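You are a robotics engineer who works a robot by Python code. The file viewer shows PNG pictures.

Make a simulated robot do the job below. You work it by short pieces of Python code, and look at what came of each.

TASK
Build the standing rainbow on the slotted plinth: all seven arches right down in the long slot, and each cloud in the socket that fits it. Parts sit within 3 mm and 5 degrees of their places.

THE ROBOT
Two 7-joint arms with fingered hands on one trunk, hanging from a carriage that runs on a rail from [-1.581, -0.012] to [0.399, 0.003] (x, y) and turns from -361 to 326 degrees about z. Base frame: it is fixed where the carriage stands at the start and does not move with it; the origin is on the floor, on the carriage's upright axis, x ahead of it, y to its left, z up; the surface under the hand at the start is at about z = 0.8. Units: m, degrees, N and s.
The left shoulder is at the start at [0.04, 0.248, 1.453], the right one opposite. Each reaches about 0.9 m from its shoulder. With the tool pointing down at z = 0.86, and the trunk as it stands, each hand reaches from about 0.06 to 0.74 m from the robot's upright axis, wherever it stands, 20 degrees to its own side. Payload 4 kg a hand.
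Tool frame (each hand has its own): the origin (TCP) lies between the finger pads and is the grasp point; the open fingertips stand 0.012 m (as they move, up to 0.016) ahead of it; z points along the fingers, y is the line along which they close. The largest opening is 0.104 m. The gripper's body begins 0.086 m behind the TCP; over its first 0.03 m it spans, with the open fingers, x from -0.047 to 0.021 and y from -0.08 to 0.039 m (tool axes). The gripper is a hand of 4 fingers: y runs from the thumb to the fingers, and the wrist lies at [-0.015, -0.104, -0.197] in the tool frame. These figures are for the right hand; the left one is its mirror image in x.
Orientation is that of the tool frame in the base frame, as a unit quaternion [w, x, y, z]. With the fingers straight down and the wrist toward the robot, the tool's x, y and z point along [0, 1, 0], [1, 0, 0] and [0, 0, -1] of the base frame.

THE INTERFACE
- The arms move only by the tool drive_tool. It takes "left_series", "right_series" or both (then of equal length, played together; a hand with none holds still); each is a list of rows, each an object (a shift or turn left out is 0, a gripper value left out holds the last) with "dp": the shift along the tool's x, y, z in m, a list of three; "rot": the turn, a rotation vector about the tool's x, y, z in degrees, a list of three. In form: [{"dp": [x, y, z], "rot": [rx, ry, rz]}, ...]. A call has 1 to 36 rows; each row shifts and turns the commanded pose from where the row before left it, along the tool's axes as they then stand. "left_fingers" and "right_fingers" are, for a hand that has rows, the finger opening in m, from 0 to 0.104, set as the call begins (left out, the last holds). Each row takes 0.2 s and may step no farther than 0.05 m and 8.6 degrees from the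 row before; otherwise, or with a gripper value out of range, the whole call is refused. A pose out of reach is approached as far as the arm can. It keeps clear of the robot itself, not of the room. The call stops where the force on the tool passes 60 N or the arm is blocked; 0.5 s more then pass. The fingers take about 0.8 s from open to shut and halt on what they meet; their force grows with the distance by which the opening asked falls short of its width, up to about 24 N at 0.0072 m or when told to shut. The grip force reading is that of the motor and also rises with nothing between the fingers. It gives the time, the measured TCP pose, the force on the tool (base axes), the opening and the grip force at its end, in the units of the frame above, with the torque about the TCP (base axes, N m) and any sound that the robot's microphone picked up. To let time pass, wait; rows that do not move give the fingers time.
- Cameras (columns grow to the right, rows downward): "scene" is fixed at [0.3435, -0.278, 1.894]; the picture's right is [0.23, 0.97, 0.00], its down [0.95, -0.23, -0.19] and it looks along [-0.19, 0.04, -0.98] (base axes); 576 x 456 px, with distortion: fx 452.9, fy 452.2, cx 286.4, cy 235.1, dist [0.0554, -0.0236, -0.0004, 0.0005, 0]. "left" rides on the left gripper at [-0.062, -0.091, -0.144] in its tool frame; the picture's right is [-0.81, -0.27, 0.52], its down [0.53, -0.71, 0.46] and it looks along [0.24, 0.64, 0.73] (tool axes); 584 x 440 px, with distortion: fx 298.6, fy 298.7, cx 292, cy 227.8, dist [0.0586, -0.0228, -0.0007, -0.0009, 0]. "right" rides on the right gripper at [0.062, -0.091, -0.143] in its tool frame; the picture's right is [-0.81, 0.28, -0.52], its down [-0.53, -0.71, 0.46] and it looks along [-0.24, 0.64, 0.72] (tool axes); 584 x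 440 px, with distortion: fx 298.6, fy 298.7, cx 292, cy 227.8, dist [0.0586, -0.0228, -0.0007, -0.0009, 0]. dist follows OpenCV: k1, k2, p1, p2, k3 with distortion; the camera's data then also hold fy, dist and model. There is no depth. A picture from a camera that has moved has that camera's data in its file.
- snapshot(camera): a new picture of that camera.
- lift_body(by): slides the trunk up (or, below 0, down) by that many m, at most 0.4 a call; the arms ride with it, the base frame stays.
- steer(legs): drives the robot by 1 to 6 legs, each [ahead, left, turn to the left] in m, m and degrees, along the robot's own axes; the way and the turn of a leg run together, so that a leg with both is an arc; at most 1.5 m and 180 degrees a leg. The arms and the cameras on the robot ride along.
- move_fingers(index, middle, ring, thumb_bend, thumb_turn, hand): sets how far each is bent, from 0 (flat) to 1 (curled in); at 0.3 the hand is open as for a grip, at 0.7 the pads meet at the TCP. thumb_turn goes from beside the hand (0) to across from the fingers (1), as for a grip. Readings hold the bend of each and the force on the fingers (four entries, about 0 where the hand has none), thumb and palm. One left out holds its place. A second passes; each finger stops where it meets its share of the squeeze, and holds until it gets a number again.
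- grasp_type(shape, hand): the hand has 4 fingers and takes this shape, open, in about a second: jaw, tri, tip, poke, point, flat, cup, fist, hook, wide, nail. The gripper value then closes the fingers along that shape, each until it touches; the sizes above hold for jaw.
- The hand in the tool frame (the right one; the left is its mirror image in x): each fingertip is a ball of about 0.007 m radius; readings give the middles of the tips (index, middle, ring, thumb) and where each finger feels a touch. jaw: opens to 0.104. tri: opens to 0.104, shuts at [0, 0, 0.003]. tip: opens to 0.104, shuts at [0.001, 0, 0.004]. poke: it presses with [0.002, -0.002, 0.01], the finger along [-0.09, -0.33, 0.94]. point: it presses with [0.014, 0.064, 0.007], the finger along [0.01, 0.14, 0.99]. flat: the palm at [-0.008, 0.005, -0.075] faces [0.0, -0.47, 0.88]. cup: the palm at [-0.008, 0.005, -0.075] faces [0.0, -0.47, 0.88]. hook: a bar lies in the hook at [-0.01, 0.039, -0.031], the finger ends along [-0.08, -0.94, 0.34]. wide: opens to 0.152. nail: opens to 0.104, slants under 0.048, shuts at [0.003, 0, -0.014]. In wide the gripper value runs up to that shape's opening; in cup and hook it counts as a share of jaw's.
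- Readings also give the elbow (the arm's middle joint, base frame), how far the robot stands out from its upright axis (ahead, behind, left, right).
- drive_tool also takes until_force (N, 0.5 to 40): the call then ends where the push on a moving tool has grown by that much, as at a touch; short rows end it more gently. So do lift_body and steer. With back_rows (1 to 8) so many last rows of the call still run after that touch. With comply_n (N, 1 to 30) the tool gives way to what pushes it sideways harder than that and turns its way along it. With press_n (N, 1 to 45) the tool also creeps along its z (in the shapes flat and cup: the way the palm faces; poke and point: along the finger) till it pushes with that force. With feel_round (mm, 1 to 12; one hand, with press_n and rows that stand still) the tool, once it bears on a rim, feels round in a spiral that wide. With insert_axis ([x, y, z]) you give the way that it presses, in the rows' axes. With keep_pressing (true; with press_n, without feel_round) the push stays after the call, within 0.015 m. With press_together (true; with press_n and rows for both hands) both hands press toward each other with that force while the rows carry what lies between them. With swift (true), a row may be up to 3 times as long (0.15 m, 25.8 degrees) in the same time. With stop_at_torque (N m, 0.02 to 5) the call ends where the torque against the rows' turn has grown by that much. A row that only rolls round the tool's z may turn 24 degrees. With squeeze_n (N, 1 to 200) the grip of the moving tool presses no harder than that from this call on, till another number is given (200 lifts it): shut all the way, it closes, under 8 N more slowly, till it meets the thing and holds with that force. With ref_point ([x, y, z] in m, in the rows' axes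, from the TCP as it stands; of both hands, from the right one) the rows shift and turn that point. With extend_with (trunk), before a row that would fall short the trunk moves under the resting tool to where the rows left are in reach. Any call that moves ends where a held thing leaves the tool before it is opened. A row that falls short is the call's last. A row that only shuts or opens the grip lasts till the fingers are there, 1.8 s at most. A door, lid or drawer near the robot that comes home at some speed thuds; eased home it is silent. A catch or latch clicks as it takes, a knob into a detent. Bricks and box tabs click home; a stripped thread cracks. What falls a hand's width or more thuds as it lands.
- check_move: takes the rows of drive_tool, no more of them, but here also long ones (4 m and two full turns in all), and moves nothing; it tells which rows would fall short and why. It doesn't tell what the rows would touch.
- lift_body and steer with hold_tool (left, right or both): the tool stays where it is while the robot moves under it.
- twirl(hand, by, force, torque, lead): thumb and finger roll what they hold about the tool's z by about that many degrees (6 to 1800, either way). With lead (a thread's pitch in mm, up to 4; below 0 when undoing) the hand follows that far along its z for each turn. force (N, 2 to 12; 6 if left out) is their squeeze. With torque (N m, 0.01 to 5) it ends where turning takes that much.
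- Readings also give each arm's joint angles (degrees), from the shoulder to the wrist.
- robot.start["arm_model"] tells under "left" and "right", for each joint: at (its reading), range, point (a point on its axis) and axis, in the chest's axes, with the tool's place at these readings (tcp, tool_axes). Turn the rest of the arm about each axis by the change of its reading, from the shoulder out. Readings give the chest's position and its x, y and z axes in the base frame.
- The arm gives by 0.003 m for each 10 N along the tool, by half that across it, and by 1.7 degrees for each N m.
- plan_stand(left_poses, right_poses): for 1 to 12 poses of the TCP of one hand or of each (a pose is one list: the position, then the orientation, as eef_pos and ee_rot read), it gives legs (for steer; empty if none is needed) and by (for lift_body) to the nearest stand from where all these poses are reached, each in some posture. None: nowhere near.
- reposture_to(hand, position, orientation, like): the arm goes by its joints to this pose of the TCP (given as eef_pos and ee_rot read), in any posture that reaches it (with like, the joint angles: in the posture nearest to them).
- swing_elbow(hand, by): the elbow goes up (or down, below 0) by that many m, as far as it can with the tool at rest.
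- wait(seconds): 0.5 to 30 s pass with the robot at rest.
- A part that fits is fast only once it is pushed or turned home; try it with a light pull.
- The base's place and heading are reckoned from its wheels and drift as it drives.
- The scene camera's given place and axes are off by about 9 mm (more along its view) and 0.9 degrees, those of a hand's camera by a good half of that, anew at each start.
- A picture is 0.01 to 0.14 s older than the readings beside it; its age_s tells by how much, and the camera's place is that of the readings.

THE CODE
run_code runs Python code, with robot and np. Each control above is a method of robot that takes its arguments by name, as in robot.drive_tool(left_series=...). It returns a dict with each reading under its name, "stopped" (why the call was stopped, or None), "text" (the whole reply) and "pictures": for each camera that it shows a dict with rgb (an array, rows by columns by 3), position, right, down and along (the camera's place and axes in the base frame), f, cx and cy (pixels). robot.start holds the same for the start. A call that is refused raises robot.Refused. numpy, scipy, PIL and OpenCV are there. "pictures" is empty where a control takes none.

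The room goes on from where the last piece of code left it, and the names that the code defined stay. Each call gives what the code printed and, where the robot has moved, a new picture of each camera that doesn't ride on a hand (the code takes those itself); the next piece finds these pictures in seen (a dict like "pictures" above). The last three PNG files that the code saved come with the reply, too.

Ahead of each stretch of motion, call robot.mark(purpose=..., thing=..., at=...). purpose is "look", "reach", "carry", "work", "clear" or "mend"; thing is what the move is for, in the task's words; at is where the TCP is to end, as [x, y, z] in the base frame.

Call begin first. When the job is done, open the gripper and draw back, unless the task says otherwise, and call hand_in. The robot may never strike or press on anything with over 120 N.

Request:
begin()

```text
The code runs in /workdir/runs/start0.
time_s: 0.0
left_eef_pos: [0.3845, -0.0644, 1.0371]
left_ee_rot: [-0.001, 0.707, 0.707, 0.0]
left_force: [-0.8, 0.4, -0.1]
left_moment: [-0.03, -0.01, 0.0]
left_gripper_width: 0.1038
left_grasp_force: 0.1
left_shape: jaw
left_bend: [0.3, 0.3, 0.3, 0.3, 0.97]
left_finger forces: [0.0, 0.0, 0.0, 0.1, 0.0, 0.0]
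left_fingertips: [[-0.0066, 0.0588, 0.003], [0.0115, 0.0582, 0.0037], [0.0283, 0.0603, 0.0], [-0.0006, -0.0599, 0.0019]]
left_joint angles: [29.1, 12.5, -74.0, 109.6, -4.2, -95.6, 74.0]
left_elbow: [0.2051, 0.2908, 1.1738]
right_eef_pos: [0.3066, -0.4433, 1.0586]
right_ee_rot: [0.0, 0.707, 0.707, 0.0]
right_force: [-0.5, 0.0, 0.9]
right_moment: [-0.01, 0.0, -0.02]
right_gripper_width: 0.1037
right_grasp_force: 0.0
right_shape: jaw
right_bend: [0.3, 0.3, 0.3, 0.3, 0.97]
right_finger forces: [0.0, 0.1, 0.0, 0.0, 0.1, 0.0]
right_fingertips: [[0.0054, 0.0578, 0.0028], [-0.0111, 0.0587, 0.0041], [-0.0277, 0.0586, -0.0005], [-0.0003, -0.0591, 0.0021]]
right_joint angles: [-28.9, 4.5, 40.4, 132.2, -140.8, 77.0, 154.1]
right_elbow: [-0.0948, -0.2913, 1.1582]
trunk travel left (down, up): [-0.575, 0.188]
robot x, y, heading: [0.0002, -0.0027, -0.1]
stands out: [0.459, 0.172, 0.354, 0.509]
chest position: [-0.0005, 0.0004, 1.4535]
chest axes: [[1.0, 0.0, 0.0], [0.0, 1.0, 0.0], [0.0, 0.0, 1.0]]
at 0 s; pictures: scene
```

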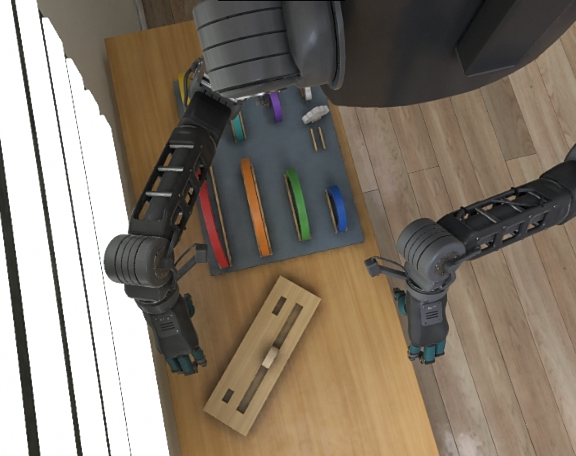

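```python
import numpy as np, cv2
from PIL import Image
print(robot.start.keys())
for k,v in robot.start.items():
    if k not in ('pictures','text'): print(k, v)
print(robot.start['pictures'].keys())
P={}
for c in ['scene','left','right']:
    r=robot.snapshot(camera=c)
    p=r['pictures'][c]; P[c]=p
    print(c,{k:v for k,v in p.items() if k!='rgb'})
    im=Image.fromarray(p['rgb']); im=im.resize((im.width*2,im.height*2),Image.LANCZOS); im.save(f'{c}0.png')
```

```text
dict_keys(['stopped', 'text', 'time_s', 'left_eef_pos', 'left_ee_rot', 'left_force', 'left_moment', 'left_gripper_width', 'left_grasp_force', 'left_shape', 'left_bend', 'left_finger forces', 'left_fingertips', 'left_joint angles', 'left_elbow', 'right_eef_pos', 'right_ee_rot', 'right_force', 'right_moment', 'right_gripper_width', 'right_grasp_force', 'right_shape', 'right_bend', 'right_finger forces', 'right_fingertips', 'right_joint angles', 'right_elbow', 'trunk travel left (down, up)', 'robot x, y, heading', 'stands out', 'chest position', 'chest axes', 'pictures', 'arm_model'])
stopped None
time_s 0.0
left_eef_pos [0.3845, -0.0644, 1.0371]
left_ee_rot [-0.001, 0.707, 0.707, 0.0]
left_force [-0.8, 0.4, -0.1]
left_moment [-0.03, -0.01, 0.0]
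left_gripper_width 0.1038
left_grasp_force 0.1
left_shape jaw
left_bend [0.3, 0.3, 0.3, 0.3, 0.97]
left_finger forces [0.0, 0.0, 0.0, 0.1, 0.0, 0.0]
left_fingertips [[-0.0066, 0.0588, 0.003], [0.0115, 0.0582, 0.0037], [0.0283, 0.0603, 0.0], [-0.0006, -0.0599, 0.0019]]
left_joint angles [29.1, 12.5, -74.0, 109.6, -4.2, -95.6, 74.0]
left_elbow [0.2051, 0.2908, 1.1738]
right_eef_pos [0.3066, -0.4433, 1.0586]
right_ee_rot [0.0, 0.707, 0.707, 0.0]
right_force [-0.5, 0.0, 0.9]
right_moment [-0.01, 0.0, -0.02]
right_gripper_width 0.1037
right_grasp_force 0.0
right_shape jaw
right_bend [0.3, 0.3, 0.3, 0.3, 0.97]
right_finger forces [0.0, 0.1, 0.0, 0.0, 0.1, 0.0]
right_fingertips [[0.0054, 0.0578, 0.0028], [-0.0111, 0.0587, 0.0041], [-0.0277, 0.0586, -0.0005], [-0.0003, -0.0591, 0.0021]]
right_joint angles [-28.9, 4.5, 40.4, 132.2, -140.8, 77.0, 154.1]
right_elbow [-0.0948, -0.2913, 1.1582]
trunk travel left (down, up) [-0.575, 0.188]
robot x, y, heading [0.0002, -0.0027, -0.1]
stands out [0.459, 0.172, 0.354, 0.509]
chest position [-0.0005, 0.0004, 1.4535]
chest axes [[1.0, 0.0, 0.0], [0.0, 1.0, 0.0], [0.0, 0.0, 1.0]]
arm_model {'left': {'at': [29.13, 12.48, -74.02, 109.64, -4.18, -95.57, 73.95], 'range': [[-66.0, 170.0], [-23.0, 147.0], [-147.0, 147.0], [2.0, 144.0], [-164.0, 164.0], [-115.0, 115.0], [-172.0, 172.0]], 'point': [[0.04, 0.1765, 0.0], [0.04, 0.2483, 0.0], [0.0863, 0.2693, -0.083], [0.2047, 0.2895, -0.2782], [0.2403, 0.1784, -0.2761], [0.2789, -0.0502, -0.2183], [0.312, -0.0502, -0.2622]], 'axis': [[0.0, -1.0, 0.0], [0.8735, 0.0, 0.4868], [-0.4753, -0.216, 0.8529], [-0.8108, -0.2687, -0.52], [-0.1619, 0.9567, -0.2421], [-0.7676, -0.2762, -0.5783], [-0.6015, -0.0011, 0.7989]], 'slides': [False, False, False, False, False, False, False], 'tcp': [0.3833, -0.065, -0.4156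], 'tool_axes': [[-0.0005, 1.0, 0.001], [1.0, 0.0005, -0.0004], [-0.0004, 0.001, -1.0]]}, 'right': {'at': [-28.87, 4.49, 40.36, 132.21, -140.83, 76.96, 154.07], 'range': [[-66.0, 170.0], [-23.0, 147.0], [-147.0, 147.0], [2.0, 144.0], [-164.0, 164.0], [-115.0, 115.0], [-172.0, 172.0]], 'point': [[0.04, -0.1765, 0.0], [0.04, -0.2483, 0.0], [-0.0068, -0.2559, -0.085], [-0.0949, -0.2935, -0.2932], [0.0025, -0.3565, -0.2808], [0.2022, -0.4583, -0.1978], [0.2353, -0.4583, -0.2417]], 'axis': [[0.0, -1.0, 0.0], [-0.8757, 0.0, 0.4828], [-0.4813, -0.0783, -0.8731], [-0.5383, -0.7596, 0.3649], [0.8357, -0.4256, 0.347], [0.349, 0.8995, 0.2627], [0.6016, -0.0001, -0.7988]], 'slides': [False, False, False, False, False, False, False], 'tcp': [0.3066, -0.4433, -0.3951], 'tool_axes': [[-0.0004, 1.0, -0.0003], [1.0, 0.0004, -0.0003], [-0.0003, -0.0003, -1.0]]}}
dict_keys(['scene', 'right', 'left'])
scene {'position': array([ 0.3435, -0.278 ,  1.894 ]), 'right': array([0.2296, 0.9733, 0.    ]), 'down': array([ 0.9549, -0.2252, -0.1934]), 'along': array([-0.1882,  0.0444, -0.9811]), 'f': 452.9, 'cx': 286.4, 'cy': 235.1, 'fy': 452.2, 'dist': array([ 0.0554, -0.0236, -0.0004,  0.0005,  0.    ]), 'model': 'radial', 'age_s': 0.034}
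left {'position': array([ 0.293 , -0.1269,  1.1823]), 'right': array([-0.2752, -0.8101, -0.5177]), 'down': array([-0.7138,  0.5329, -0.4545]), 'along': array([ 0.644 ,  0.2445, -0.7249]), 'f': 298.6, 'cx': 292.0, 'cy': 227.8, 'fy': 298.7, 'dist': array([ 0.0586, -0.0228, -0.0007, -0.0009,  0.    ]), 'model': 'radial', 'age_s': 0.039}
right {'position': array([ 0.215 , -0.3826,  1.2   ]), 'right': array([ 0.276 , -0.8104,  0.5168]), 'down': array([-0.7126, -0.5333, -0.4558]), 'along': array([ 0.645 , -0.2426, -0.7247]), 'f': 298.6, 'cx': 292.0, 'cy': 227.8, 'fy': 298.7, 'dist': array([ 0.0586, -0.0228, -0.0007, -0.0009,  0.    ]), 'model': 'radial', 'age_s': 0.016}
at 0 s; pictures: scene0.png, left0.png, right0.png
```

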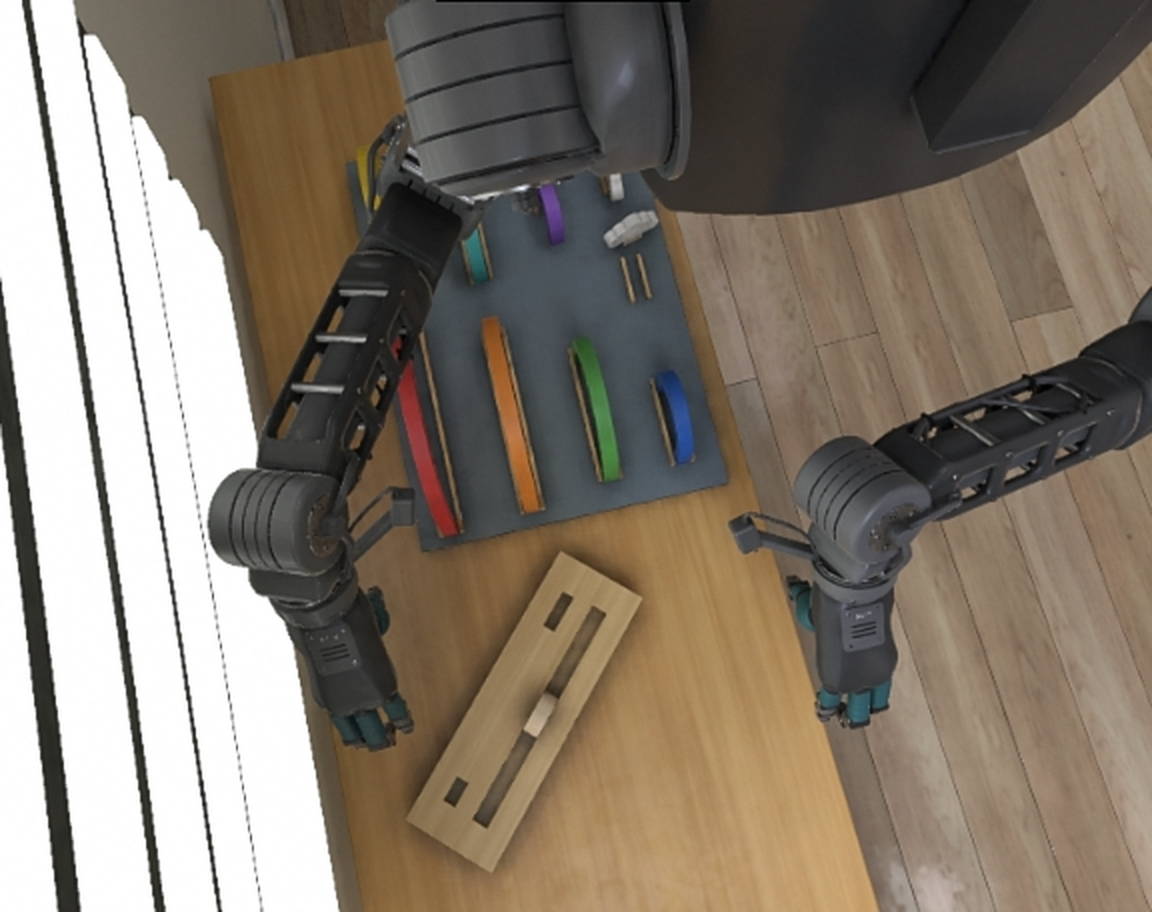

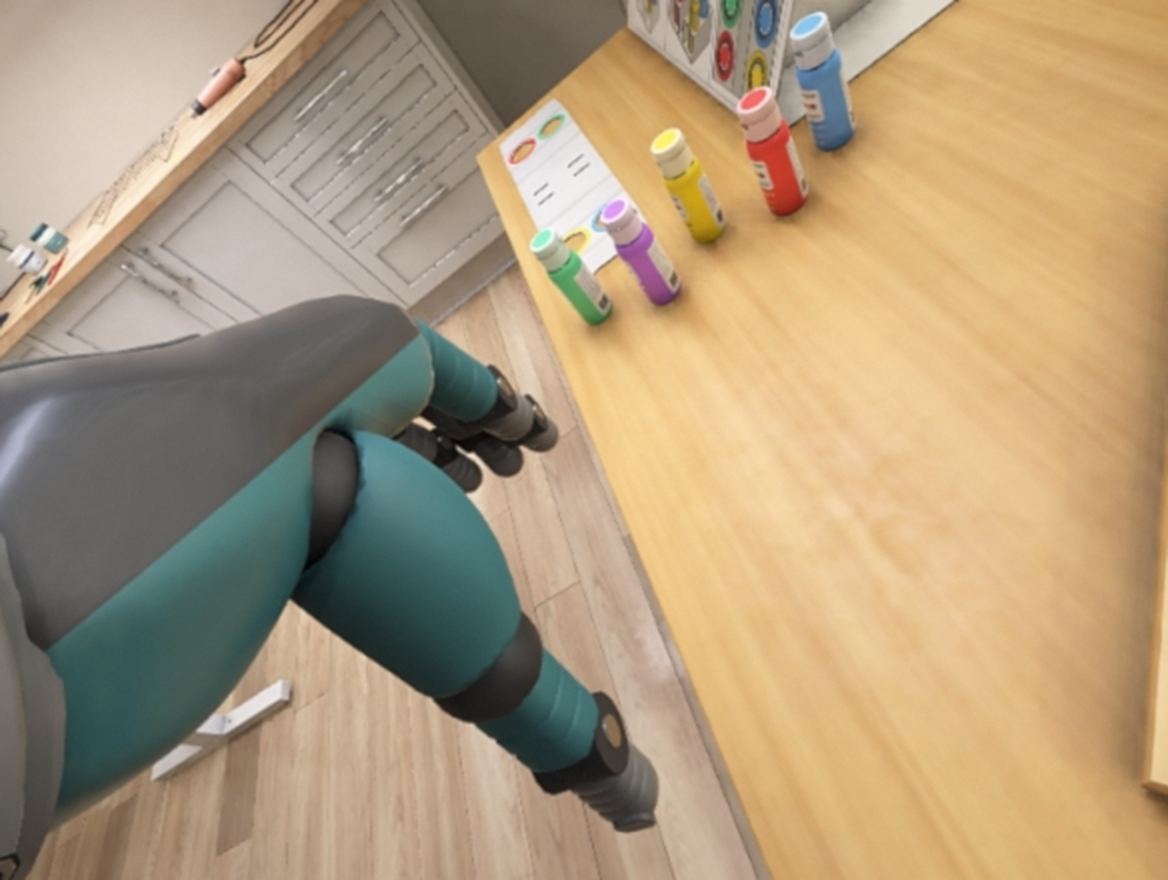

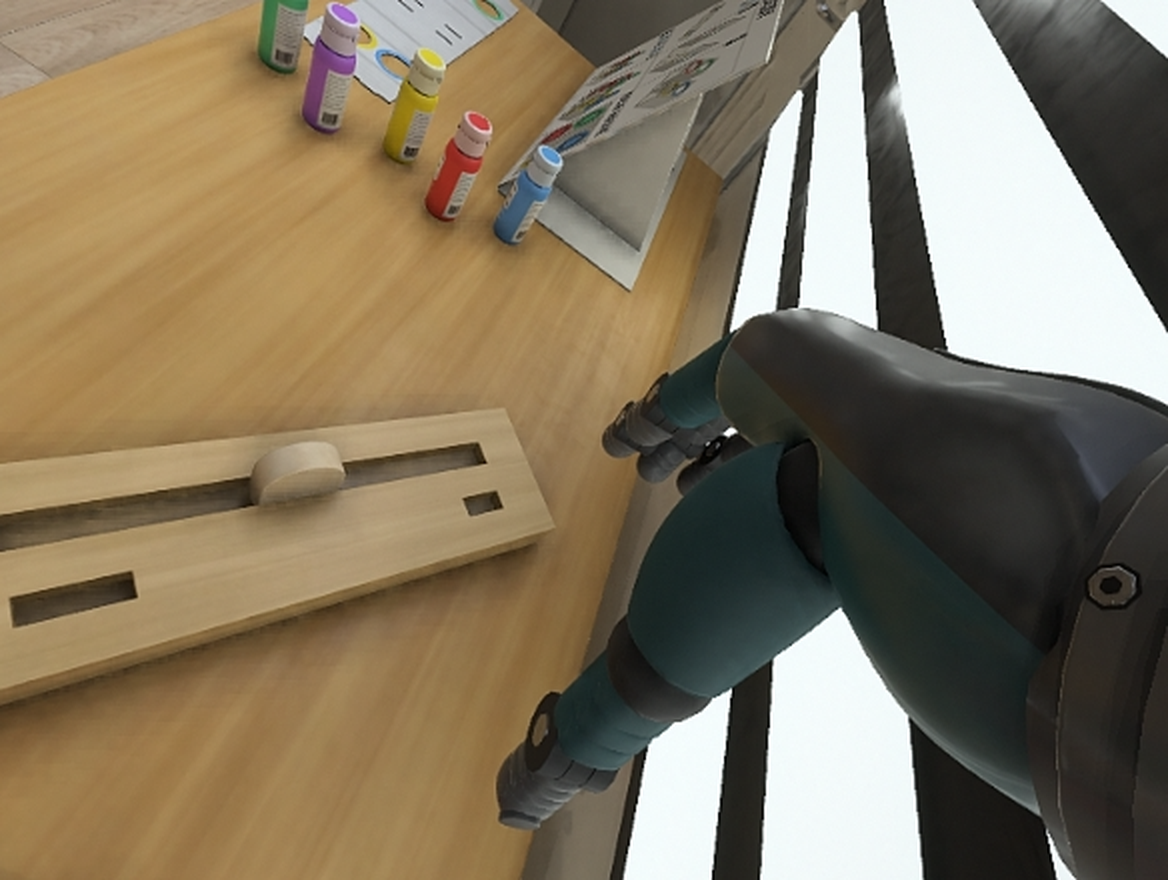

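```python
from scipy.spatial.transform import Rotation as Rot
def K_of(p): return np.array([[p['f'],0,p['cx']],[0,p['fy'],p['cy']],[0,0,1.]])
def R_of(p):
    M=np.array([p['right'],p['down'],p['along']]).T
    u,s,vt=np.linalg.svd(M); return u@vt
def ray(p,uv):
    uv=np.array(uv,float).reshape(-1,1,2)
    n=cv2.undistortPoints(uv,K_of(p),np.array(p['dist'])).reshape(-1,2)
    d=np.c_[n,np.ones(len(n))]@R_of(p).T
    return d/np.linalg.norm(d,axis=1,keepdims=True)
def bp(p,uv,z):
    d=ray(p,uv); o=np.array(p['position'])
    t=(z-o[2])/d[:,2]
    return o+d*t[:,None]
def proj(p,X):
    X=np.array(X,float).reshape(-1,3)
    Xc=(X-np.array(p['position']))@R_of(p)
    x=Xc[:,0]/Xc[:,2]; y=Xc[:,1]/Xc[:,2]
    k1,k2,p1,p2,k3=p['dist']; r2=x*x+y*y
    f=1+k1*r2+k2*r2*r2+k3*r2**3
    xd=x*f+2*p1*x*y+p2*(r2+2*x*x); yd=y*f+p1*(r2+2*y*y)+2*p2*x*y
    return np.c_[p['f']*xd+p['cx'],p['fy']*yd+p['cy']]
def crop(p,box,s,name,grid=10,pts=None,gamma=1.0):
    from PIL import ImageDraw
    x0,y0,x1,y1=box
    a=p['rgb'][y0:y1,x0:x1]
    if gamma!=1.0: a=(255*(a/255.)**gamma).astype(np.uint8)
    im=Image.fromarray(a).resize(((x1-x0)*s,(y1-y0)*s),Image.BICUBIC)
    d=ImageDraw.Draw(im)
    if grid:
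        for x in range((x0//grid+1)*grid,x1,grid):
            X=(x-x0+.5)*s; d.line([X,0,X,8],fill=(255,255,0)); 
            if x%(2*grid)==0: d.text((X-8,10),str(x),fill=(255,255,0))
        for y in range((y0//grid+1)*grid,y1,grid):
            Y=(y-y0+.5)*s; d.line([0,Y,8,Y],fill=(255,255,0))
            if y%(2*grid)==0: d.text((10,Y-5),str(y),fill=(255,255,0))
    if pts is not None:
        for pl in pts:
            q=[((u-x0+.5)*s,(v-y0+.5)*s) for u,v in pl]
            if len(q)==1: d.ellipse([q[0][0]-2,q[0][1]-2,q[0][0]+2,q[0][1]+2],outline=(255,0,255))
            else: d.line(q,fill=(255,0,255),width=1)
    im.save(name)
crop(P['scene'],(160,60,380,290),5,'a.png')
crop(P['scene'],(190,265,335,445),6,'b.png')
crop(P['right'],(0,180,300,370),4,'c.png')
s=P['scene']
for n,uv in dict(pl1=(280.5,276),pl2=(321,299),pl3=(245,435),pl4=(204,410),mat1=(211,275),mat2=(363,241),mat3=(174,82),tab1=(105,39),tab2=(193,20),tab3=(438,455),tab4=(178,455)).items():
    print(n,bp(s,uv,0.8).round(3),bp(s,uv,0.82).round(3))
```

```text
pl1 [[ 0.229 -0.266  0.8  ]] [[ 0.231 -0.266  0.82 ]]
pl2 [[ 0.305 -0.184  0.8  ]] [[ 0.305 -0.185  0.82 ]]
pl3 [[ 0.558 -0.424  0.8  ]] [[ 0.554 -0.422  0.82 ]]
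pl4 [[ 0.485 -0.504  0.8  ]] [[ 0.482 -0.499  0.82 ]]
mat1 [[ 0.188 -0.428  0.8  ]] [[ 0.19  -0.426  0.82 ]]
mat2 [[ 0.191 -0.049  0.8  ]] [[ 0.194 -0.053  0.82 ]]
mat3 [[-0.331 -0.421  0.8  ]] [[-0.319 -0.418  0.82 ]]
tab1 [[-0.492 -0.574  0.8  ]] [[-0.477 -0.569  0.82 ]]
tab2 [[-0.496 -0.337  0.8  ]] [[-0.481 -0.336  0.82 ]]
tab3 [[ 0.695 -0.016  0.8  ]] [[ 0.688 -0.021  0.82 ]]
tab4 [[ 0.563 -0.577  0.8  ]] [[ 0.559 -0.572  0.82 ]]
at 0 s; pictures: a.png, b.png, c.png
```

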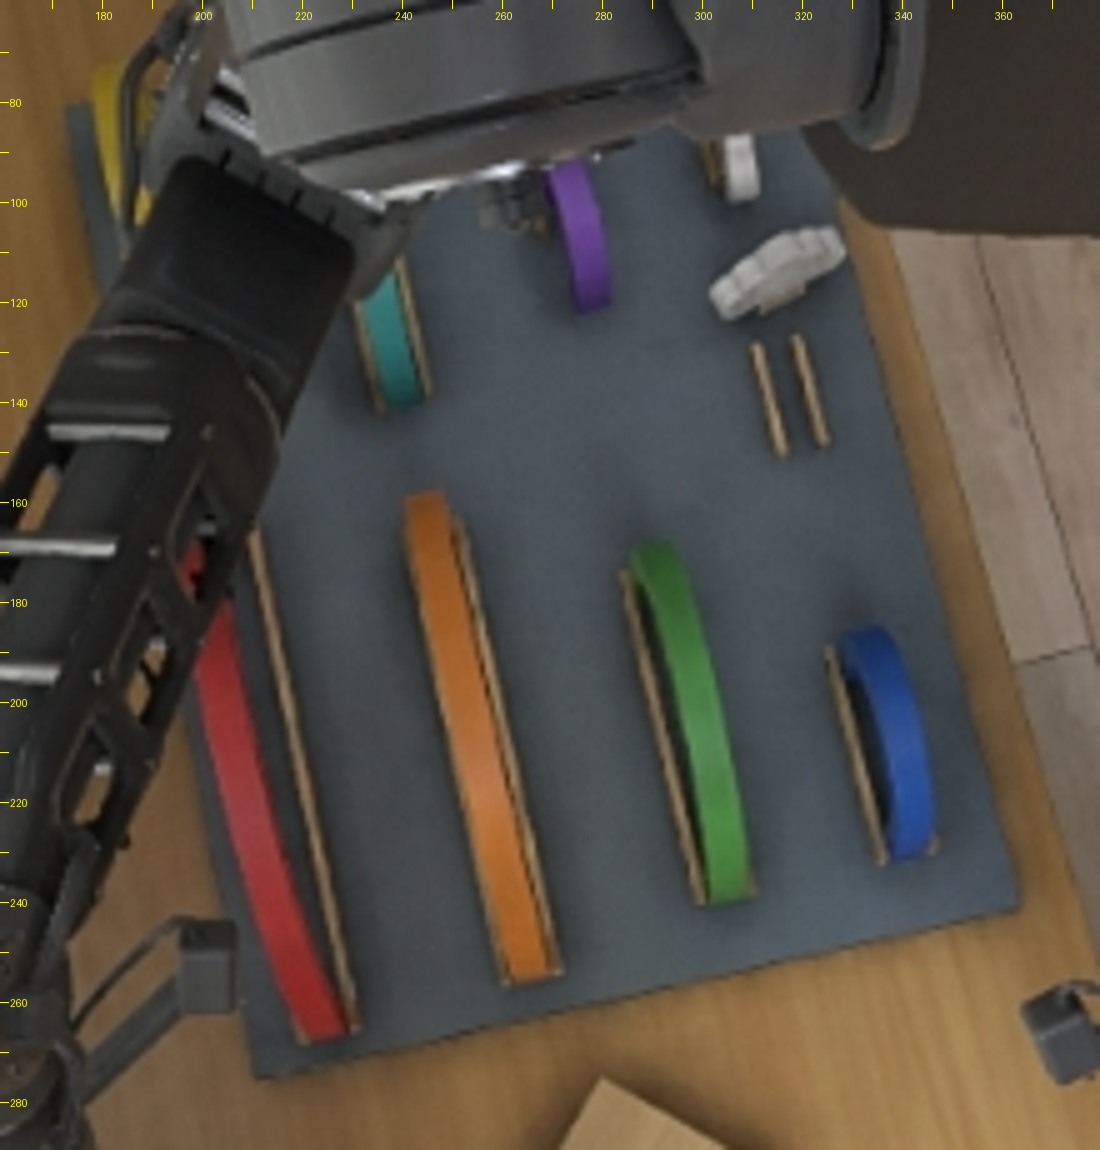

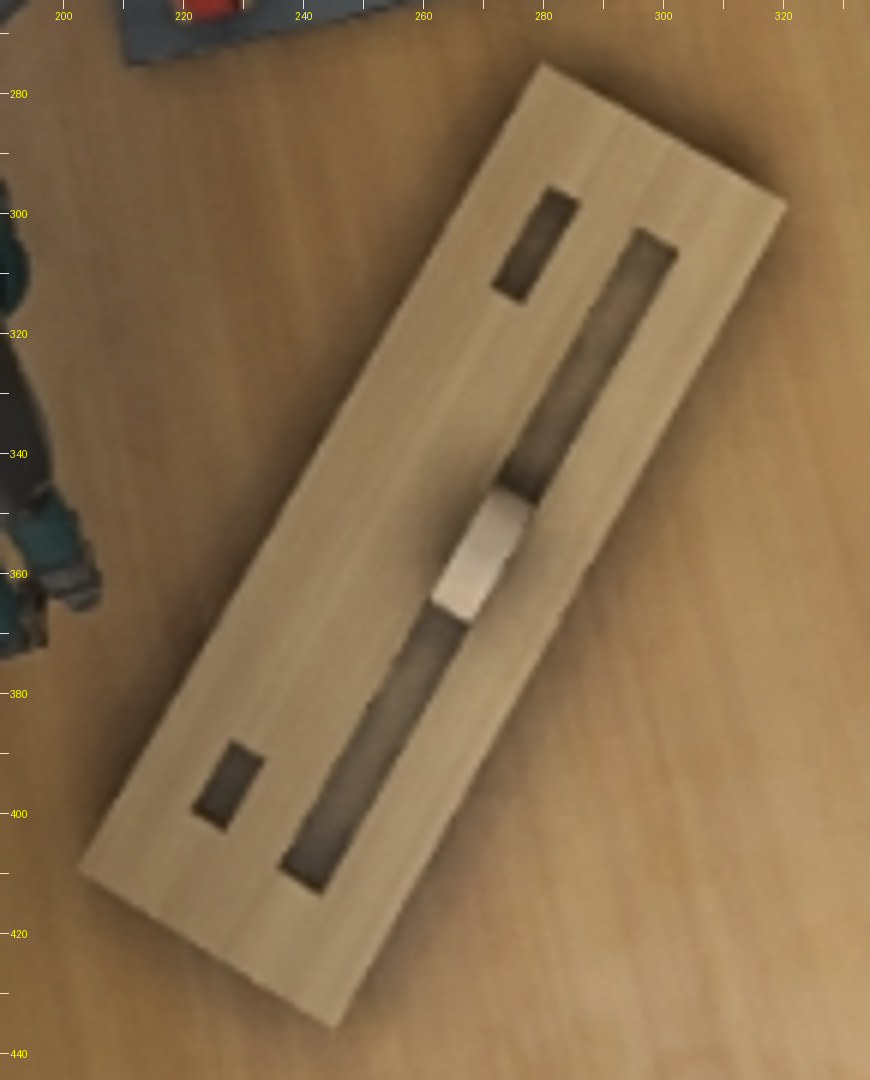

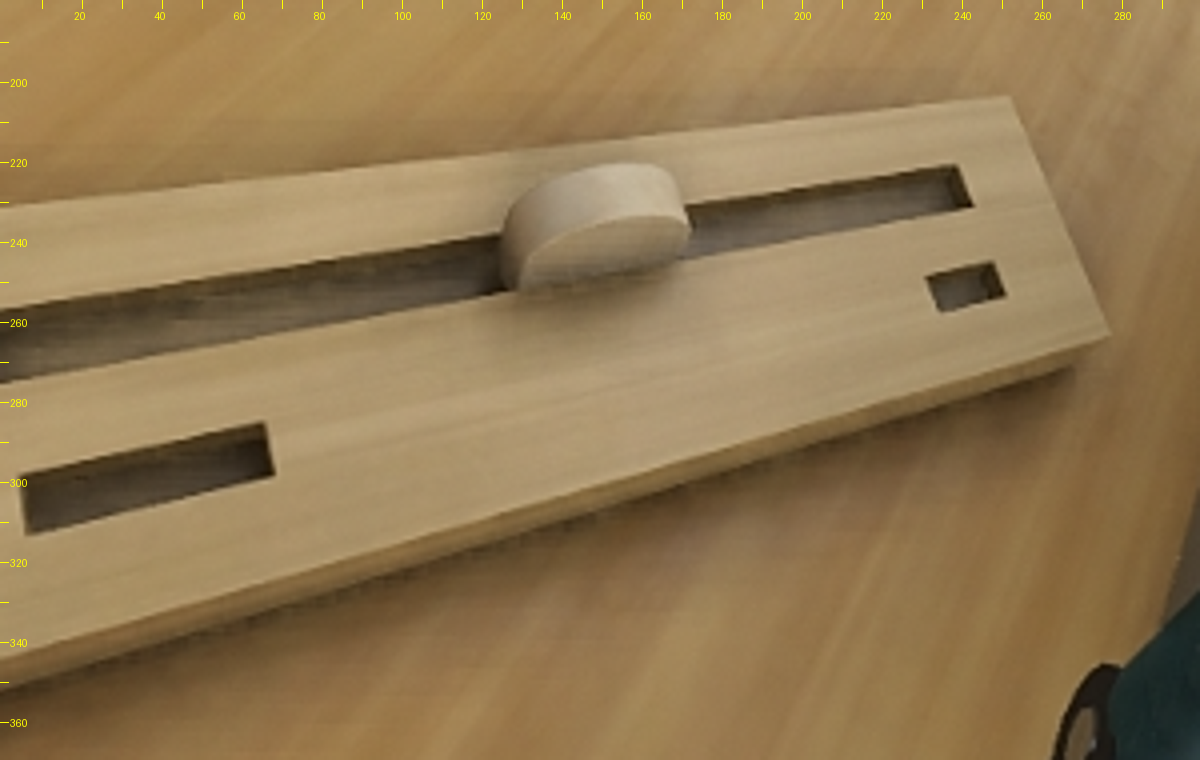

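```python
def tri(obs):
    A=np.zeros((3,3));b=np.zeros(3)
    for p,uv in obs:
        d=ray(p,uv)[0];M=np.eye(3)-np.outer(d,d);A+=M;b+=M@np.array(p['position'])
    X=np.linalg.solve(A,b)
    return X,[ (proj(p,X)[0]-uv).round(1) for p,uv in obs]
def cz(x,y,box,s): return (box[0]+x/s-.5, box[1]+y/s-.5)
bs=(190,265);br=(0,180)
pairs={'c_far_end':((334,1029),(1009,96)),'c_near_end':((77,870),(1111,334)),'slot_far':((323,895),(958,165)),'slot_near':((278,867),(973,208)),
 'sockS1':((224,832),(994,261)),'sockS2':((191,812),(1006,296)),'sockS3':((232,739),(940,312)),'sockS4':((265,759),(925,276)),
 'sockL1':((524,306),(266,422)),'sockL2':((491,286),(276,474)),'sockL3':((549,185),(26,536)),'sockL4':((581,204),(19,474))}
for k,(a,b) in pairs.items():
    X,e=tri([(P['scene'],cz(*a,bs,6)),(P['right'],cz(*b,br,4))]); print(k,X.round(4),e)
ba=(160,60)
for n,a in dict(red_f=(325,1040),red_rack_b=(255,530),or_f=(533,983),or_b=(440,520),gr_f=(728,902),gr_b=(650,570),bl_f=(908,858),bl_b=(855,645),teal_f=(403,408),pur_f=(595,310),rack_a=(757,343),rack_b=(783,456),rack_c=(797,335),rack_d=(824,446),cl_ten=(783,305),cl2=(742,200),yel=(110,100)).items():
    print(n,bp(P['scene'],cz(*a,ba,5),0.805).round(3))
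```

```text
c_far_end [ 0.5587 -0.4262  0.8086] [array([-1.3,  0.4]), array([-1.6, -0.8])]
c_near_end [ 0.4814 -0.5083  0.8093] [array([-1.4,  0.1]), array([-1.6, -1.2])]
slot_far [ 0.5124 -0.421   0.8085] [array([-1.6,  0.5]), array([-2., -1.])]
slot_near [ 0.4988 -0.4351  0.8078] [array([-1.4,  0.4]), array([-1.8, -0.9])]
sockS1 [ 0.4817 -0.4521  0.809 ] [array([-1.4,  0.3]), array([-1.7, -1. ])]
sockS2 [ 0.4719 -0.463   0.8071] [array([-1.3,  0.2]), array([-1.7, -1. ])]
sockS3 [ 0.45   -0.4426  0.8079] [array([-1.3,  0.3]), array([-1.8, -0.9])]
sockS4 [ 0.4601 -0.4316  0.8079] [array([-1.2,  0.3]), array([-1.6, -0.8])]
sockL1 [ 0.3186 -0.2961  0.7983] [array([-0.2,  0.3]), array([-1. ,  0.1])]
sockL2 [ 0.308  -0.307   0.7987] [array([-0.2,  0.3]), array([-0.9,  0.1])]
sockL3 [ 0.2736 -0.2746  0.798 ] [array([ 0.1, -0.2]), array([ 0.7, -0.2])]
sockL4 [ 0.2842 -0.2641  0.801 ] [array([ 0. , -0.1]), array([ 0.4, -0.1])]
red_f [[ 0.178 -0.392  0.805]]
red_rack_b [[-0.084 -0.374  0.805]]
or_f [[ 0.174 -0.289  0.805]]
or_b [[-0.068 -0.282  0.805]]
gr_f [[ 0.157 -0.187  0.805]]
gr_b [[-0.018 -0.185  0.805]]
bl_f [[ 0.156 -0.096  0.805]]
bl_b [[ 0.044 -0.094  0.805]]
teal_f [[-0.13  -0.287  0.805]]
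pur_f [[-0.16  -0.18   0.805]]
rack_a [[-0.123 -0.103  0.805]]
rack_b [[-0.061 -0.105  0.805]]
rack_c [[-0.123 -0.082  0.805]]
rack_d [[-0.061 -0.084  0.805]]
cl_ten [[-0.14  -0.086  0.805]]
cl2 [[-0.202 -0.092  0.805]]
yel [[-0.331 -0.4    0.805]]
at 0 s; pictures: none, as the robot has not moved
```

```python
from scipy.optimize import least_squares
AM=robot.start['arm_model']
def fk(side,q):
    m=AM[side]; T=np.eye(4); pts=[]
    for i in range(7):
        a=np.array(m['axis'][i]);a=a/np.linalg.norm(a);p=np.array(m['point'][i])
        pts.append(T[:3,:3]@p+T[:3,3])
        R=Rot.from_rotvec(a*np.radians(q[i]-m['at'][i])).as_matrix()
        M=np.eye(4);M[:3,:3]=R;M[:3,3]=p-R@p;T=T@M
    R0=np.array(m['tool_axes']).T
    return T[:3,:3]@np.array(m['tcp'])+T[:3,3],T[:3,:3]@R0,np.array(pts)
def Rdown(yaw):
    c,s=np.cos(np.radians(yaw)),np.sin(np.radians(yaw))
    y=np.array([c,s,0]);z=np.array([0,0,-1.]);return np.array([np.cross(y,z),y,z]).T
def Rz(a): return Rot.from_euler('z',a,degrees=True).as_matrix()
def ik(side,pos,R,q0,w=0.002):
    rg=np.array(AM[side]['range']);mid=rg.mean(1);hw=(rg[:,1]-rg[:,0])/2
    def f(q):
        p,Rq,_=fk(side,q)
        return np.r_[(p-pos)*10,Rot.from_matrix(Rq@R.T).as_rotvec()*2,w*10*((q-mid)/hw)**3]
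    r=least_squares(f,np.clip(q0,rg[:,0]+1,rg[:,1]-1),bounds=(rg[:,0],rg[:,1]))
    return r.x,np.linalg.norm(r.fun[:6]),np.min(np.minimum(r.x-rg[:,0],rg[:,1]-r.x))
tg=dict(red=([.042,-.39,.93],-90),orange=([.052,-.287,.915],-90),green=([.069,-.186,.88],-90),blue=([.10,-.095,.85],-90),
 yel=([-.21,-.39,.90],-90),teal=([-.2,-.287,.865],-90),pur=([-.2,-.18,.835],-90),cl1=([-.145,-.09,.84],-160),cl1b=([-.145,-.09,.84],20),cl2=([-.23,-.092,.84],-90),
 pl_lo=([.393,-.31,.84],-133),pl_hi=([.393,-.31,1.07],-133),s1=([.296,-.265,.85],-133),s2=([.465,-.43,.85],-133))
q0=np.array(AM['left']['at'])
for x0,h in [(-0.1,-90),(-0.05,-90),(0,-90),(0,-110),(0.0,-120)]:
    print('stand',x0,h)
    for k,(p,yaw) in tg.items():
        pc=Rz(-h)@(np.array(p)-[x0,0,1.4535]);Rc=Rz(-h)@Rdown(yaw)
        q,e,m=ik('left',pc,Rc,q0); el=Rz(h)@fk('left',q)[2][3]+[x0,0,1.4535]
        print('  ',k,q.round(0),round(e,3),round(m),el.round(2))
```

```text
stand -0.1 -90
   red [  2.  38. -49. 114.  -7. -65.  62.] 0.0 30 [ 0.33 -0.07  1.18]
   orange [ -7.  47. -57. 123. -20. -65.  76.] 0.0 21 [ 0.37 -0.03  1.21]
   green [-14.  52. -68. 122. -36. -64.  92.] 0.0 22 [0.39 0.   1.24]
   blue [-19.  56. -76. 116. -51. -64. 108.] 0.0 28 [0.4  0.02 1.26]
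   yel [ 20.   2. -73.  82. -16. -75.  77.] 0.0 25 [ 0.13 -0.16  1.15]
   teal [  2.   4. -70.  87. -33. -73.  77.] 0.0 27 [ 0.14 -0.06  1.13]
   pur [-11.   4. -73.  86. -47. -71.  84.] 0.0 27 [0.14 0.01 1.13]
   cl1 [ -8.  30. -77. 106. -10. -38.  14.] 0.0 38 [ 0.28 -0.01  1.16]
   cl1b [ -25.  -19.  -47.   73.  -43. -107.  163.] 0.0 4 [0.02 0.07 1.17]
   cl2 [-18.   0. -77.  81. -57. -74.  91.] 0.0 23 [0.12 0.06 1.14]
   pl_lo [  4.  74. -62.  77. -14.  23.  60.] 0.0 67 [ 0.45 -0.06  1.34]
   pl_hi [-33.  34.  42. 112.  79. -81. -60.] 0.0 32 [0.35 0.08 1.23]
   s1 [  0.  78. -66.  97.  21.   7.  26.] 0.0 47 [ 0.46 -0.05  1.36]
   s2 [ 11.  39.   5.  41.  82. -64. -96.] 0.0 39 [ 0.35 -0.12  1.21]
stand -0.05 -90
   red [  1.  28. -49. 111. -12. -69.  59.] 0.0 33 [ 0.33 -0.07  1.16]
   orange [-10.  36. -56. 120. -24. -68.  70.] 0.0 24 [ 0.37 -0.01  1.18]
   green [-16.  43. -66. 119. -38. -67.  86.] 0.0 25 [0.4  0.02 1.2 ]
   blue [-20.  48. -75. 115. -51. -67. 102.] 0.0 29 [0.42 0.04 1.23]
   yel [ 26.  -6. -79.  72. -13. -75.  82.] 0.0 17 [ 0.14 -0.18  1.17]
   teal [  7.  -4. -76.  78. -31. -75.  82.] 0.0 19 [ 0.15 -0.09  1.14]
   pur [ -7.  -4. -76.  76. -46. -73.  87.] 0.0 19 [ 0.15 -0.01  1.13]
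   cl1 [ -7.  22. -78. 100. -11. -41.  14.] 0.0 44 [ 0.29 -0.01  1.14]
   cl1b [ -17.  -23.  -54.   61.  -34. -109.  172.] 0.012 0 [0.05 0.03 1.17]
   cl2 [-15.  -9. -80.  70. -55. -76.  93.] 0.0 14 [0.12 0.04 1.15]
   pl_lo [  5.  74. -63.  85. -17.  15.  64.] 0.0 59 [ 0.5  -0.06  1.34]
   pl_hi [-34.  31.  39. 120.  74. -80. -55.] 0.0 24 [0.38 0.09 1.22]
   s1 [ -6.  74. -58. 102.  -8.  -1.  52.] 0.0 42 [ 0.5  -0.04  1.34]
   s2 [  3.  38.   3.  56.  82. -59. -86.] 0.0 54 [ 0.4  -0.08  1.2 ]
stand 0 -90
   red [  3.  21. -53. 107. -16. -72.  59.] 0.0 37 [ 0.34 -0.08  1.14]
   orange [-11.  26. -56. 116. -28. -71.  65.] 0.0 28 [ 0.37 -0.    1.15]
   green [-17.  33. -66. 116. -40. -69.  81.] 0.0 28 [0.4  0.03 1.18]
   blue [-21.  39. -74. 112. -51. -69.  96.] 0.0 32 [0.43 0.05 1.2 ]
   yel [ 30. -15. -83.  59. -10. -73.  86.] 0.0 8 [ 0.13 -0.19  1.19]
   teal [ 12. -12. -81.  66. -27. -76.  87.] 0.0 11 [ 0.15 -0.11  1.15]
   pur [ -3. -13. -80.  64. -43. -74.  92.] 0.0 10 [ 0.15 -0.03  1.14]
   cl1 [ -6.  13. -80.  94. -12. -43.  15.] 0.0 36 [ 0.29 -0.01  1.13]
   cl1b [ -14.  -23.  -59.   61.  -26. -107.  172.] 0.293 0 [0.1  0.01 1.17]
   cl2 [-12. -19. -83.  56. -53. -76.  98.] 0.0 4 [0.12 0.02 1.16]
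   pl_lo [  9.  73. -69.  92. -22.   7.  69.] 0.0 52 [ 0.55 -0.07  1.33]
   pl_hi [-35.  28.  34. 127.  69. -78. -49.] 0.0 17 [0.42 0.1  1.21]
   s1 [ -1.  71. -64. 106.  -7.  -9.  51.] 0.0 38 [ 0.55 -0.05  1.32]
   s2 [ -2.  38.  -0.  66.  80. -54. -77.] 0.0 61 [ 0.45 -0.06  1.2 ]
stand 0 -110
   red [-13.  30. -38. 118. -21. -74.  70.] 0.0 26 [ 0.37 -0.13  1.17]
   orange [-21.  35. -49. 123. -33. -77.  84.] 0.0 21 [ 0.4  -0.1   1.18]
   green [-26.  36. -62. 118. -45. -78.  98.] 0.0 26 [ 0.42 -0.08  1.2 ]
   blue [-30.  36. -71. 110. -56. -79. 112.] 0.0 34 [ 0.42 -0.06  1.21]
   yel [ 24.   1. -69.  76. -15. -83.  90.] 0.0 24 [ 0.15 -0.25  1.16]
   teal [  8.  -3. -68.  77. -31. -83.  92.] 0.0 20 [ 0.16 -0.16  1.14]
   pur [ -2.  -8. -72.  71. -42. -82. 100.] 0.0 15 [ 0.15 -0.1   1.14]
   cl1 [ -6.  17. -77.  97. -25. -48.  39.] 0.0 40 [ 0.29 -0.12  1.14]
   cl1b [ -17.  -23.  -43.   70.  -29. -107.  172.] 0.354 0 [ 0.1  -0.01  1.17]
   cl2 [ -6. -17. -78.  60. -46. -85. 107.] 0.0 6 [ 0.11 -0.05  1.15]
   pl_lo [ -4.  84. -82.  95. -99. -30. 163.] 0.001 9 [ 0.52 -0.23  1.39]
   pl_hi [  2. 126. -87. 131.  73.  31.  -5.] 0.0 13 [ 0.49 -0.21  1.62]
   s1 [-12.  80. -75. 109. -71. -31. 128.] 0.0 35 [ 0.52 -0.22  1.37]
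   s2 [ -3.  81. -68.  75.  35.  26.  32.] 0.0 63 [ 0.51 -0.24  1.38]
stand 0.0 -120
   red [-19.  39. -36. 123. -20. -77.  84.] 0.0 21 [ 0.39 -0.2   1.2 ]
   orange [-26.  40. -48. 125. -34. -81.  95.] 0.0 19 [ 0.41 -0.17  1.21]
   green [-30.  37. -60. 118. -47. -82. 107.] 0.0 26 [ 0.41 -0.14  1.21]
   blue [-34.  34. -68. 108. -57. -83. 119.] 0.0 32 [ 0.41 -0.11  1.21]
   yel [ 14.   5. -56.  84. -23. -85.  87.] 0.0 28 [ 0.15 -0.24  1.14]
   teal [  3.   1. -59.  83. -35. -84.  93.] 0.0 24 [ 0.16 -0.17  1.13]
   pur [ -4.  -5. -66.  75. -43. -85. 103.] 0.0 18 [ 0.15 -0.12  1.13]
   cl1 [ -7.  19. -76.  99. -31. -51.  50.] 0.0 42 [ 0.28 -0.17  1.14]
   cl1b [ -19.  -23.  -35.   75.  -28. -107.  172.] 0.393 0 [ 0.11 -0.03  1.17]
   cl2 [ -5. -15. -74.  63. -44. -89. 111.] 0.0 8 [ 0.1  -0.09  1.15]
   pl_lo [-13.  83. -85.  93. -91. -44. 163.] 0.0 9 [ 0.48 -0.31  1.38]
   pl_hi [-20. 124. -90. 129. -96. -56. 168.] 0.0 4 [ 0.42 -0.35  1.6 ]
   s1 [-16.  80. -82. 108. -74. -45. 138.] 0.0 34 [ 0.48 -0.3   1.37]
   s2 [  48.   84. -142.   83.  -91.  -41.  172.] 0.281 0 [ 0.46 -0.34  1.4 ]
at 0 s; pictures: none, as the robot has not moved
```

```python
from scipy.spatial.transform import Slerp
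def q2R(q): return Rot.from_quat([q[1],q[2],q[3],q[0]]).as_matrix()
def R2q(R):
    q=Rot.from_matrix(R).as_quat(); return [q[3],q[0],q[1],q[2]]
def rows_from(poses,p0,R0):
    rows=[]
    for p,R in poses:
        rows.append({'dp':(R0.T@(np.array(p)-p0)).tolist(),'rot':np.degrees(Rot.from_matrix(R0.T@R).as_rotvec()).tolist()})
        p0,R0=np.array(p),R
    return rows
st=robot.start
pL,RL=np.array(st['left_eef_pos']),q2R(st['left_ee_rot'])
pR,RR=np.array(st['right_eef_pos']),q2R(st['right_ee_rot'])
print(robot.check_move(right_series=rows_from([([0.17,-0.38,1.08],Rdown(0))],pR,RR))['text'])
for p,yaw in [([0.09,-0.045,1.0],0),([0.09,-0.045,0.95],-70),([0.09,-0.045,0.9],0),([0.09,-0.13,0.84],0),([0.09,-0.13,0.92],0),([0.18,-0.1,1.0],0),([0.25,-0.05,1.03],0),([0.095,0.2,0.97],0)]:
    print(p,yaw,robot.check_move(left_series=rows_from([(p,Rdown(yaw))],pL,RL))['text'])
print(bp(P['left'],(115,365),0.02))
```

```text
right hand would fall short: row 1 (row 1: joint 4 at its end (1 is at the shoulder); short by 0.066 m and 0.0 degrees; the last pose is in reach with the trunk moved by 0.05 m; with extend_with the robot looks for a place from which the rows are in reach)
right fingertips at the last pose, as now bent (base frame): [[0.228, -0.374, 1.076], [0.229, -0.391, 1.075], [0.229, -0.408, 1.079], [0.111, -0.38, 1.077]]
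[0.09, -0.045, 1.0] 0 every row is in reach
left fingertips at the last pose, as now bent (base frame): [[0.147, -0.052, 0.997], [0.148, -0.035, 0.996], [0.149, -0.018, 1.0], [0.03, -0.046, 0.998]]
[0.09, -0.045, 0.95] -70 every row is in reach
left fingertips at the last pose, as now bent (base frame): [[0.103, -0.102, 0.947], [0.119, -0.097, 0.946], [0.136, -0.093, 0.95], [0.069, 0.01, 0.948]]
[0.09, -0.045, 0.9] 0 every row is in reach
left fingertips at the last pose, as now bent (base frame): [[0.147, -0.052, 0.897], [0.148, -0.035, 0.896], [0.149, -0.018, 0.9], [0.03, -0.046, 0.898]]
[0.09, -0.13, 0.84] 0 every row is in reach
left fingertips at the last pose, as now bent (base frame): [[0.147, -0.137, 0.837], [0.148, -0.12, 0.836], [0.149, -0.103, 0.84], [0.03, -0.131, 0.838]]
[0.09, -0.13, 0.92] 0 every row is in reach
left fingertips at the last pose, as now bent (base frame): [[0.147, -0.137, 0.917], [0.148, -0.12, 0.916], [0.149, -0.103, 0.92], [0.03, -0.131, 0.918]]
[0.18, -0.1, 1.0] 0 every row is in reach
left fingertips at the last pose, as now bent (base frame): [[0.237, -0.107, 0.997], [0.238, -0.09, 0.996], [0.239, -0.073, 1.0], [0.12, -0.101, 0.998]]
[0.25, -0.05, 1.03] 0 every row is in reach
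left fingertips at the last pose, as now bent (base frame): [[0.307, -0.057, 1.027], [0.308, -0.04, 1.026], [0.309, -0.023, 1.03], [0.19, -0.051, 1.028]]
[0.095, 0.2, 0.97] 0 every row is in reach
left fingertips at the last pose, as now bent (base frame): [[0.152, 0.193, 0.967], [0.153, 0.21, 0.966], [0.154, 0.227, 0.97], [0.035, 0.199, 0.968]]
[[1.18458835 1.62955641 0.02      ]]
at 0 s; pictures: scene
```

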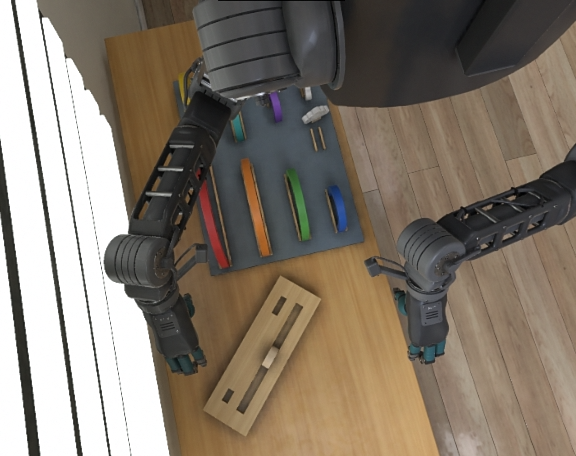

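```python
from scipy.interpolate import interp1d
LAST={'r':robot.start}
def pose(side='left',r=None):
    r=r or LAST['r']; return np.array(r[side+'_eef_pos']),q2R(r[side+'_ee_rot'])
def path(p0,R0,wps,step=0.04,astep=7.0,blend=0.04,n=None,ease=True):
    # polyline through waypoints with rounded corners, eased at both ends
    Ps=[np.array(p0,float)]+[np.array(w[0],float) for w in wps]; Rs=[R0]+[w[1] for w in wps]
    ang=[np.degrees(Rot.from_matrix(Rs[i].T@Rs[i+1]).magnitude()) for i in range(len(wps))]
    L=[max(np.linalg.norm(Ps[i+1]-Ps[i]),ang[i]/astep*step,1e-6) for i in range(len(wps))]
    S=np.r_[0,np.cumsum(L)]; N=1500; s=np.linspace(0,S[-1],N)
    X=interp1d(S,np.array(Ps),axis=0)(np.clip(s,0,S[-1]))
    Q=Slerp(S,Rot.from_matrix(Rs))(np.clip(s,0,S[-1])).as_quat()
    for i in range(1,N):
        if Q[i]@Q[i-1]<0: Q[i]=-Q[i]
    if len(wps)>1 and blend>0:
        h=int(min(blend,L[0],L[-1])/S[-1]*N)
        if h>1:
            k=np.hanning(2*h+1);k/=k.sum()
            def sm(A):
                B=np.r_[2*A[0]-A[h:0:-1],A,2*A[-1]-A[-2:-h-2:-1]]
                return np.array([np.convolve(B[:,j],k,'valid') for j in range(A.shape[1])]).T
            X=sm(X);Q=sm(Q);Q/=np.linalg.norm(Q,axis=1,keepdims=True)
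    if n is None: n=int(np.ceil(S[-1]/step))+(2 if ease else 0)
    w=np.ones(n)
    if ease and n>=3:
        for i,v in enumerate([0.35,0.7]):
            w[i]=min(w[i],v);w[-1-i]=min(w[-1-i],v)
    u=np.cumsum(w)/w.sum()*(N-1)
    out=[]
    for t in u:
        i=min(int(t),N-2);f=t-i
        out.append((X[i]*(1-f)+X[i+1]*f,Rot.from_quat(Q[i]*(1-f)+Q[i+1]*f).as_matrix()))
    return out
def show(r,side='left'):
    p,R=pose(side,r)
    yaw=np.degrees(np.arctan2(R[1,1],R[0,1])); tilt=np.degrees(Rot.from_matrix(Rdown(yaw).T@R).as_rotvec())
    print('t',r['time_s'],'stop',r['stopped'],'pos',p,'yaw %.2f'%yaw,'tilt',tilt[:2].round(2),'F',r[side+'_force'],'M',r[side+'_moment'],'w',r[side+'_gripper_width'],'g',r[side+'_grasp_force'])
    print('   q',r[side+'_joint angles'],'elbow',r[side+'_elbow'],'ff',r[side+'_finger forces'],'chest',r['chest position'])
tR=([0.21,-0.385,1.01],Rdown(0)); tL=([0.12,-0.05,1.0],Rdown(0))
rowsL=rows_from(path(pL,RL,[tL],n=9),pL,RL); rowsR=rows_from(path(pR,RR,[tR],n=9),pR,RR)
c=robot.check_move(left_series=rowsL,right_series=rowsR); print(c['text'])
if 'short' not in c['text']:
    robot.mark(purpose='reach',thing='cloud',at=[-0.15,-0.12,1.0])
    r=robot.drive_tool(left_series=rowsL,right_series=rowsR,left_fingers=0.055); LAST['r']=r; print(r['text'])
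```

```text
every row is in reach
left fingertips at the last pose, as now bent (base frame): [[0.177, -0.057, 0.997], [0.178, -0.04, 0.996], [0.179, -0.023, 1.0], [0.06, -0.051, 0.998]]
right fingertips at the last pose, as now bent (base frame): [[0.268, -0.379, 1.006], [0.269, -0.396, 1.005], [0.269, -0.413, 1.009], [0.151, -0.385, 1.008]]
time_s: 2.3
left_eef_pos: [0.1186, -0.0502, 0.9997]
left_ee_rot: [-0.001, 0.706, 0.708, 0.0]
left_force: [0.2, -0.8, -0.3]
left_moment: [0.04, 0.0, 0.02]
left_gripper_width: 0.0539
left_grasp_force: 0.0
left_shape: jaw
left_bend: [0.49, 0.49, 0.49, 0.5, 1.0]
left_finger forces: [0.1, 0.0, 0.0, 0.0, 0.0, 0.0]
left_fingertips: [[-0.0067, 0.0336, 0.004], [0.0113, 0.0343, 0.0036], [0.0274, 0.036, -0.0003], [0.0004, -0.0355, 0.0024]]
left_joint angles: [2.8, 16.3, -96.6, 121.9, -37.5, -106.2, 85.7]
left_elbow: [0.0518, 0.312, 1.1331]
right_eef_pos: [0.2123, -0.3859, 1.0102]
right_ee_rot: [0.0, 0.707, 0.707, 0.0]
right_force: [-0.1, 0.4, -0.2]
right_moment: [-0.02, -0.01, 0.01]
right_gripper_width: 0.1037
right_grasp_force: 0.1
right_shape: jaw
right_bend: [0.3, 0.3, 0.3, 0.3, 0.97]
right_finger forces: [0.0, 0.0, 0.0, 0.0, 0.0, 0.0]
right_fingertips: [[0.0054, 0.0578, 0.0028], [-0.0111, 0.0587, 0.0041], [-0.0277, 0.0586, -0.0005], [-0.0003, -0.0591, 0.0021]]
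right_joint angles: [-55.9, -1.1, 32.5, 138.7, -138.2, 53.6, 152.8]
right_elbow: [-0.2147, -0.2561, 1.2505]
left joints allow a turn about the tool's z of: [320.0, -50.0]
right joints allow a turn about the tool's z of: [10.0, -280.0]
trunk travel left (down, up): [-0.575, 0.188]
robot x, y, heading: [0.0002, -0.0027, -0.1]
stands out: [0.287, 0.29, 0.375, 0.453]
chest position: [-0.0003, 0.0005, 1.454]
chest axes: [[1.0, 0.0, 0.0002], [0.0, 1.0, 0.0001], [-0.0002, -0.0001, 1.0]]
at 2 s; pictures: scene
```

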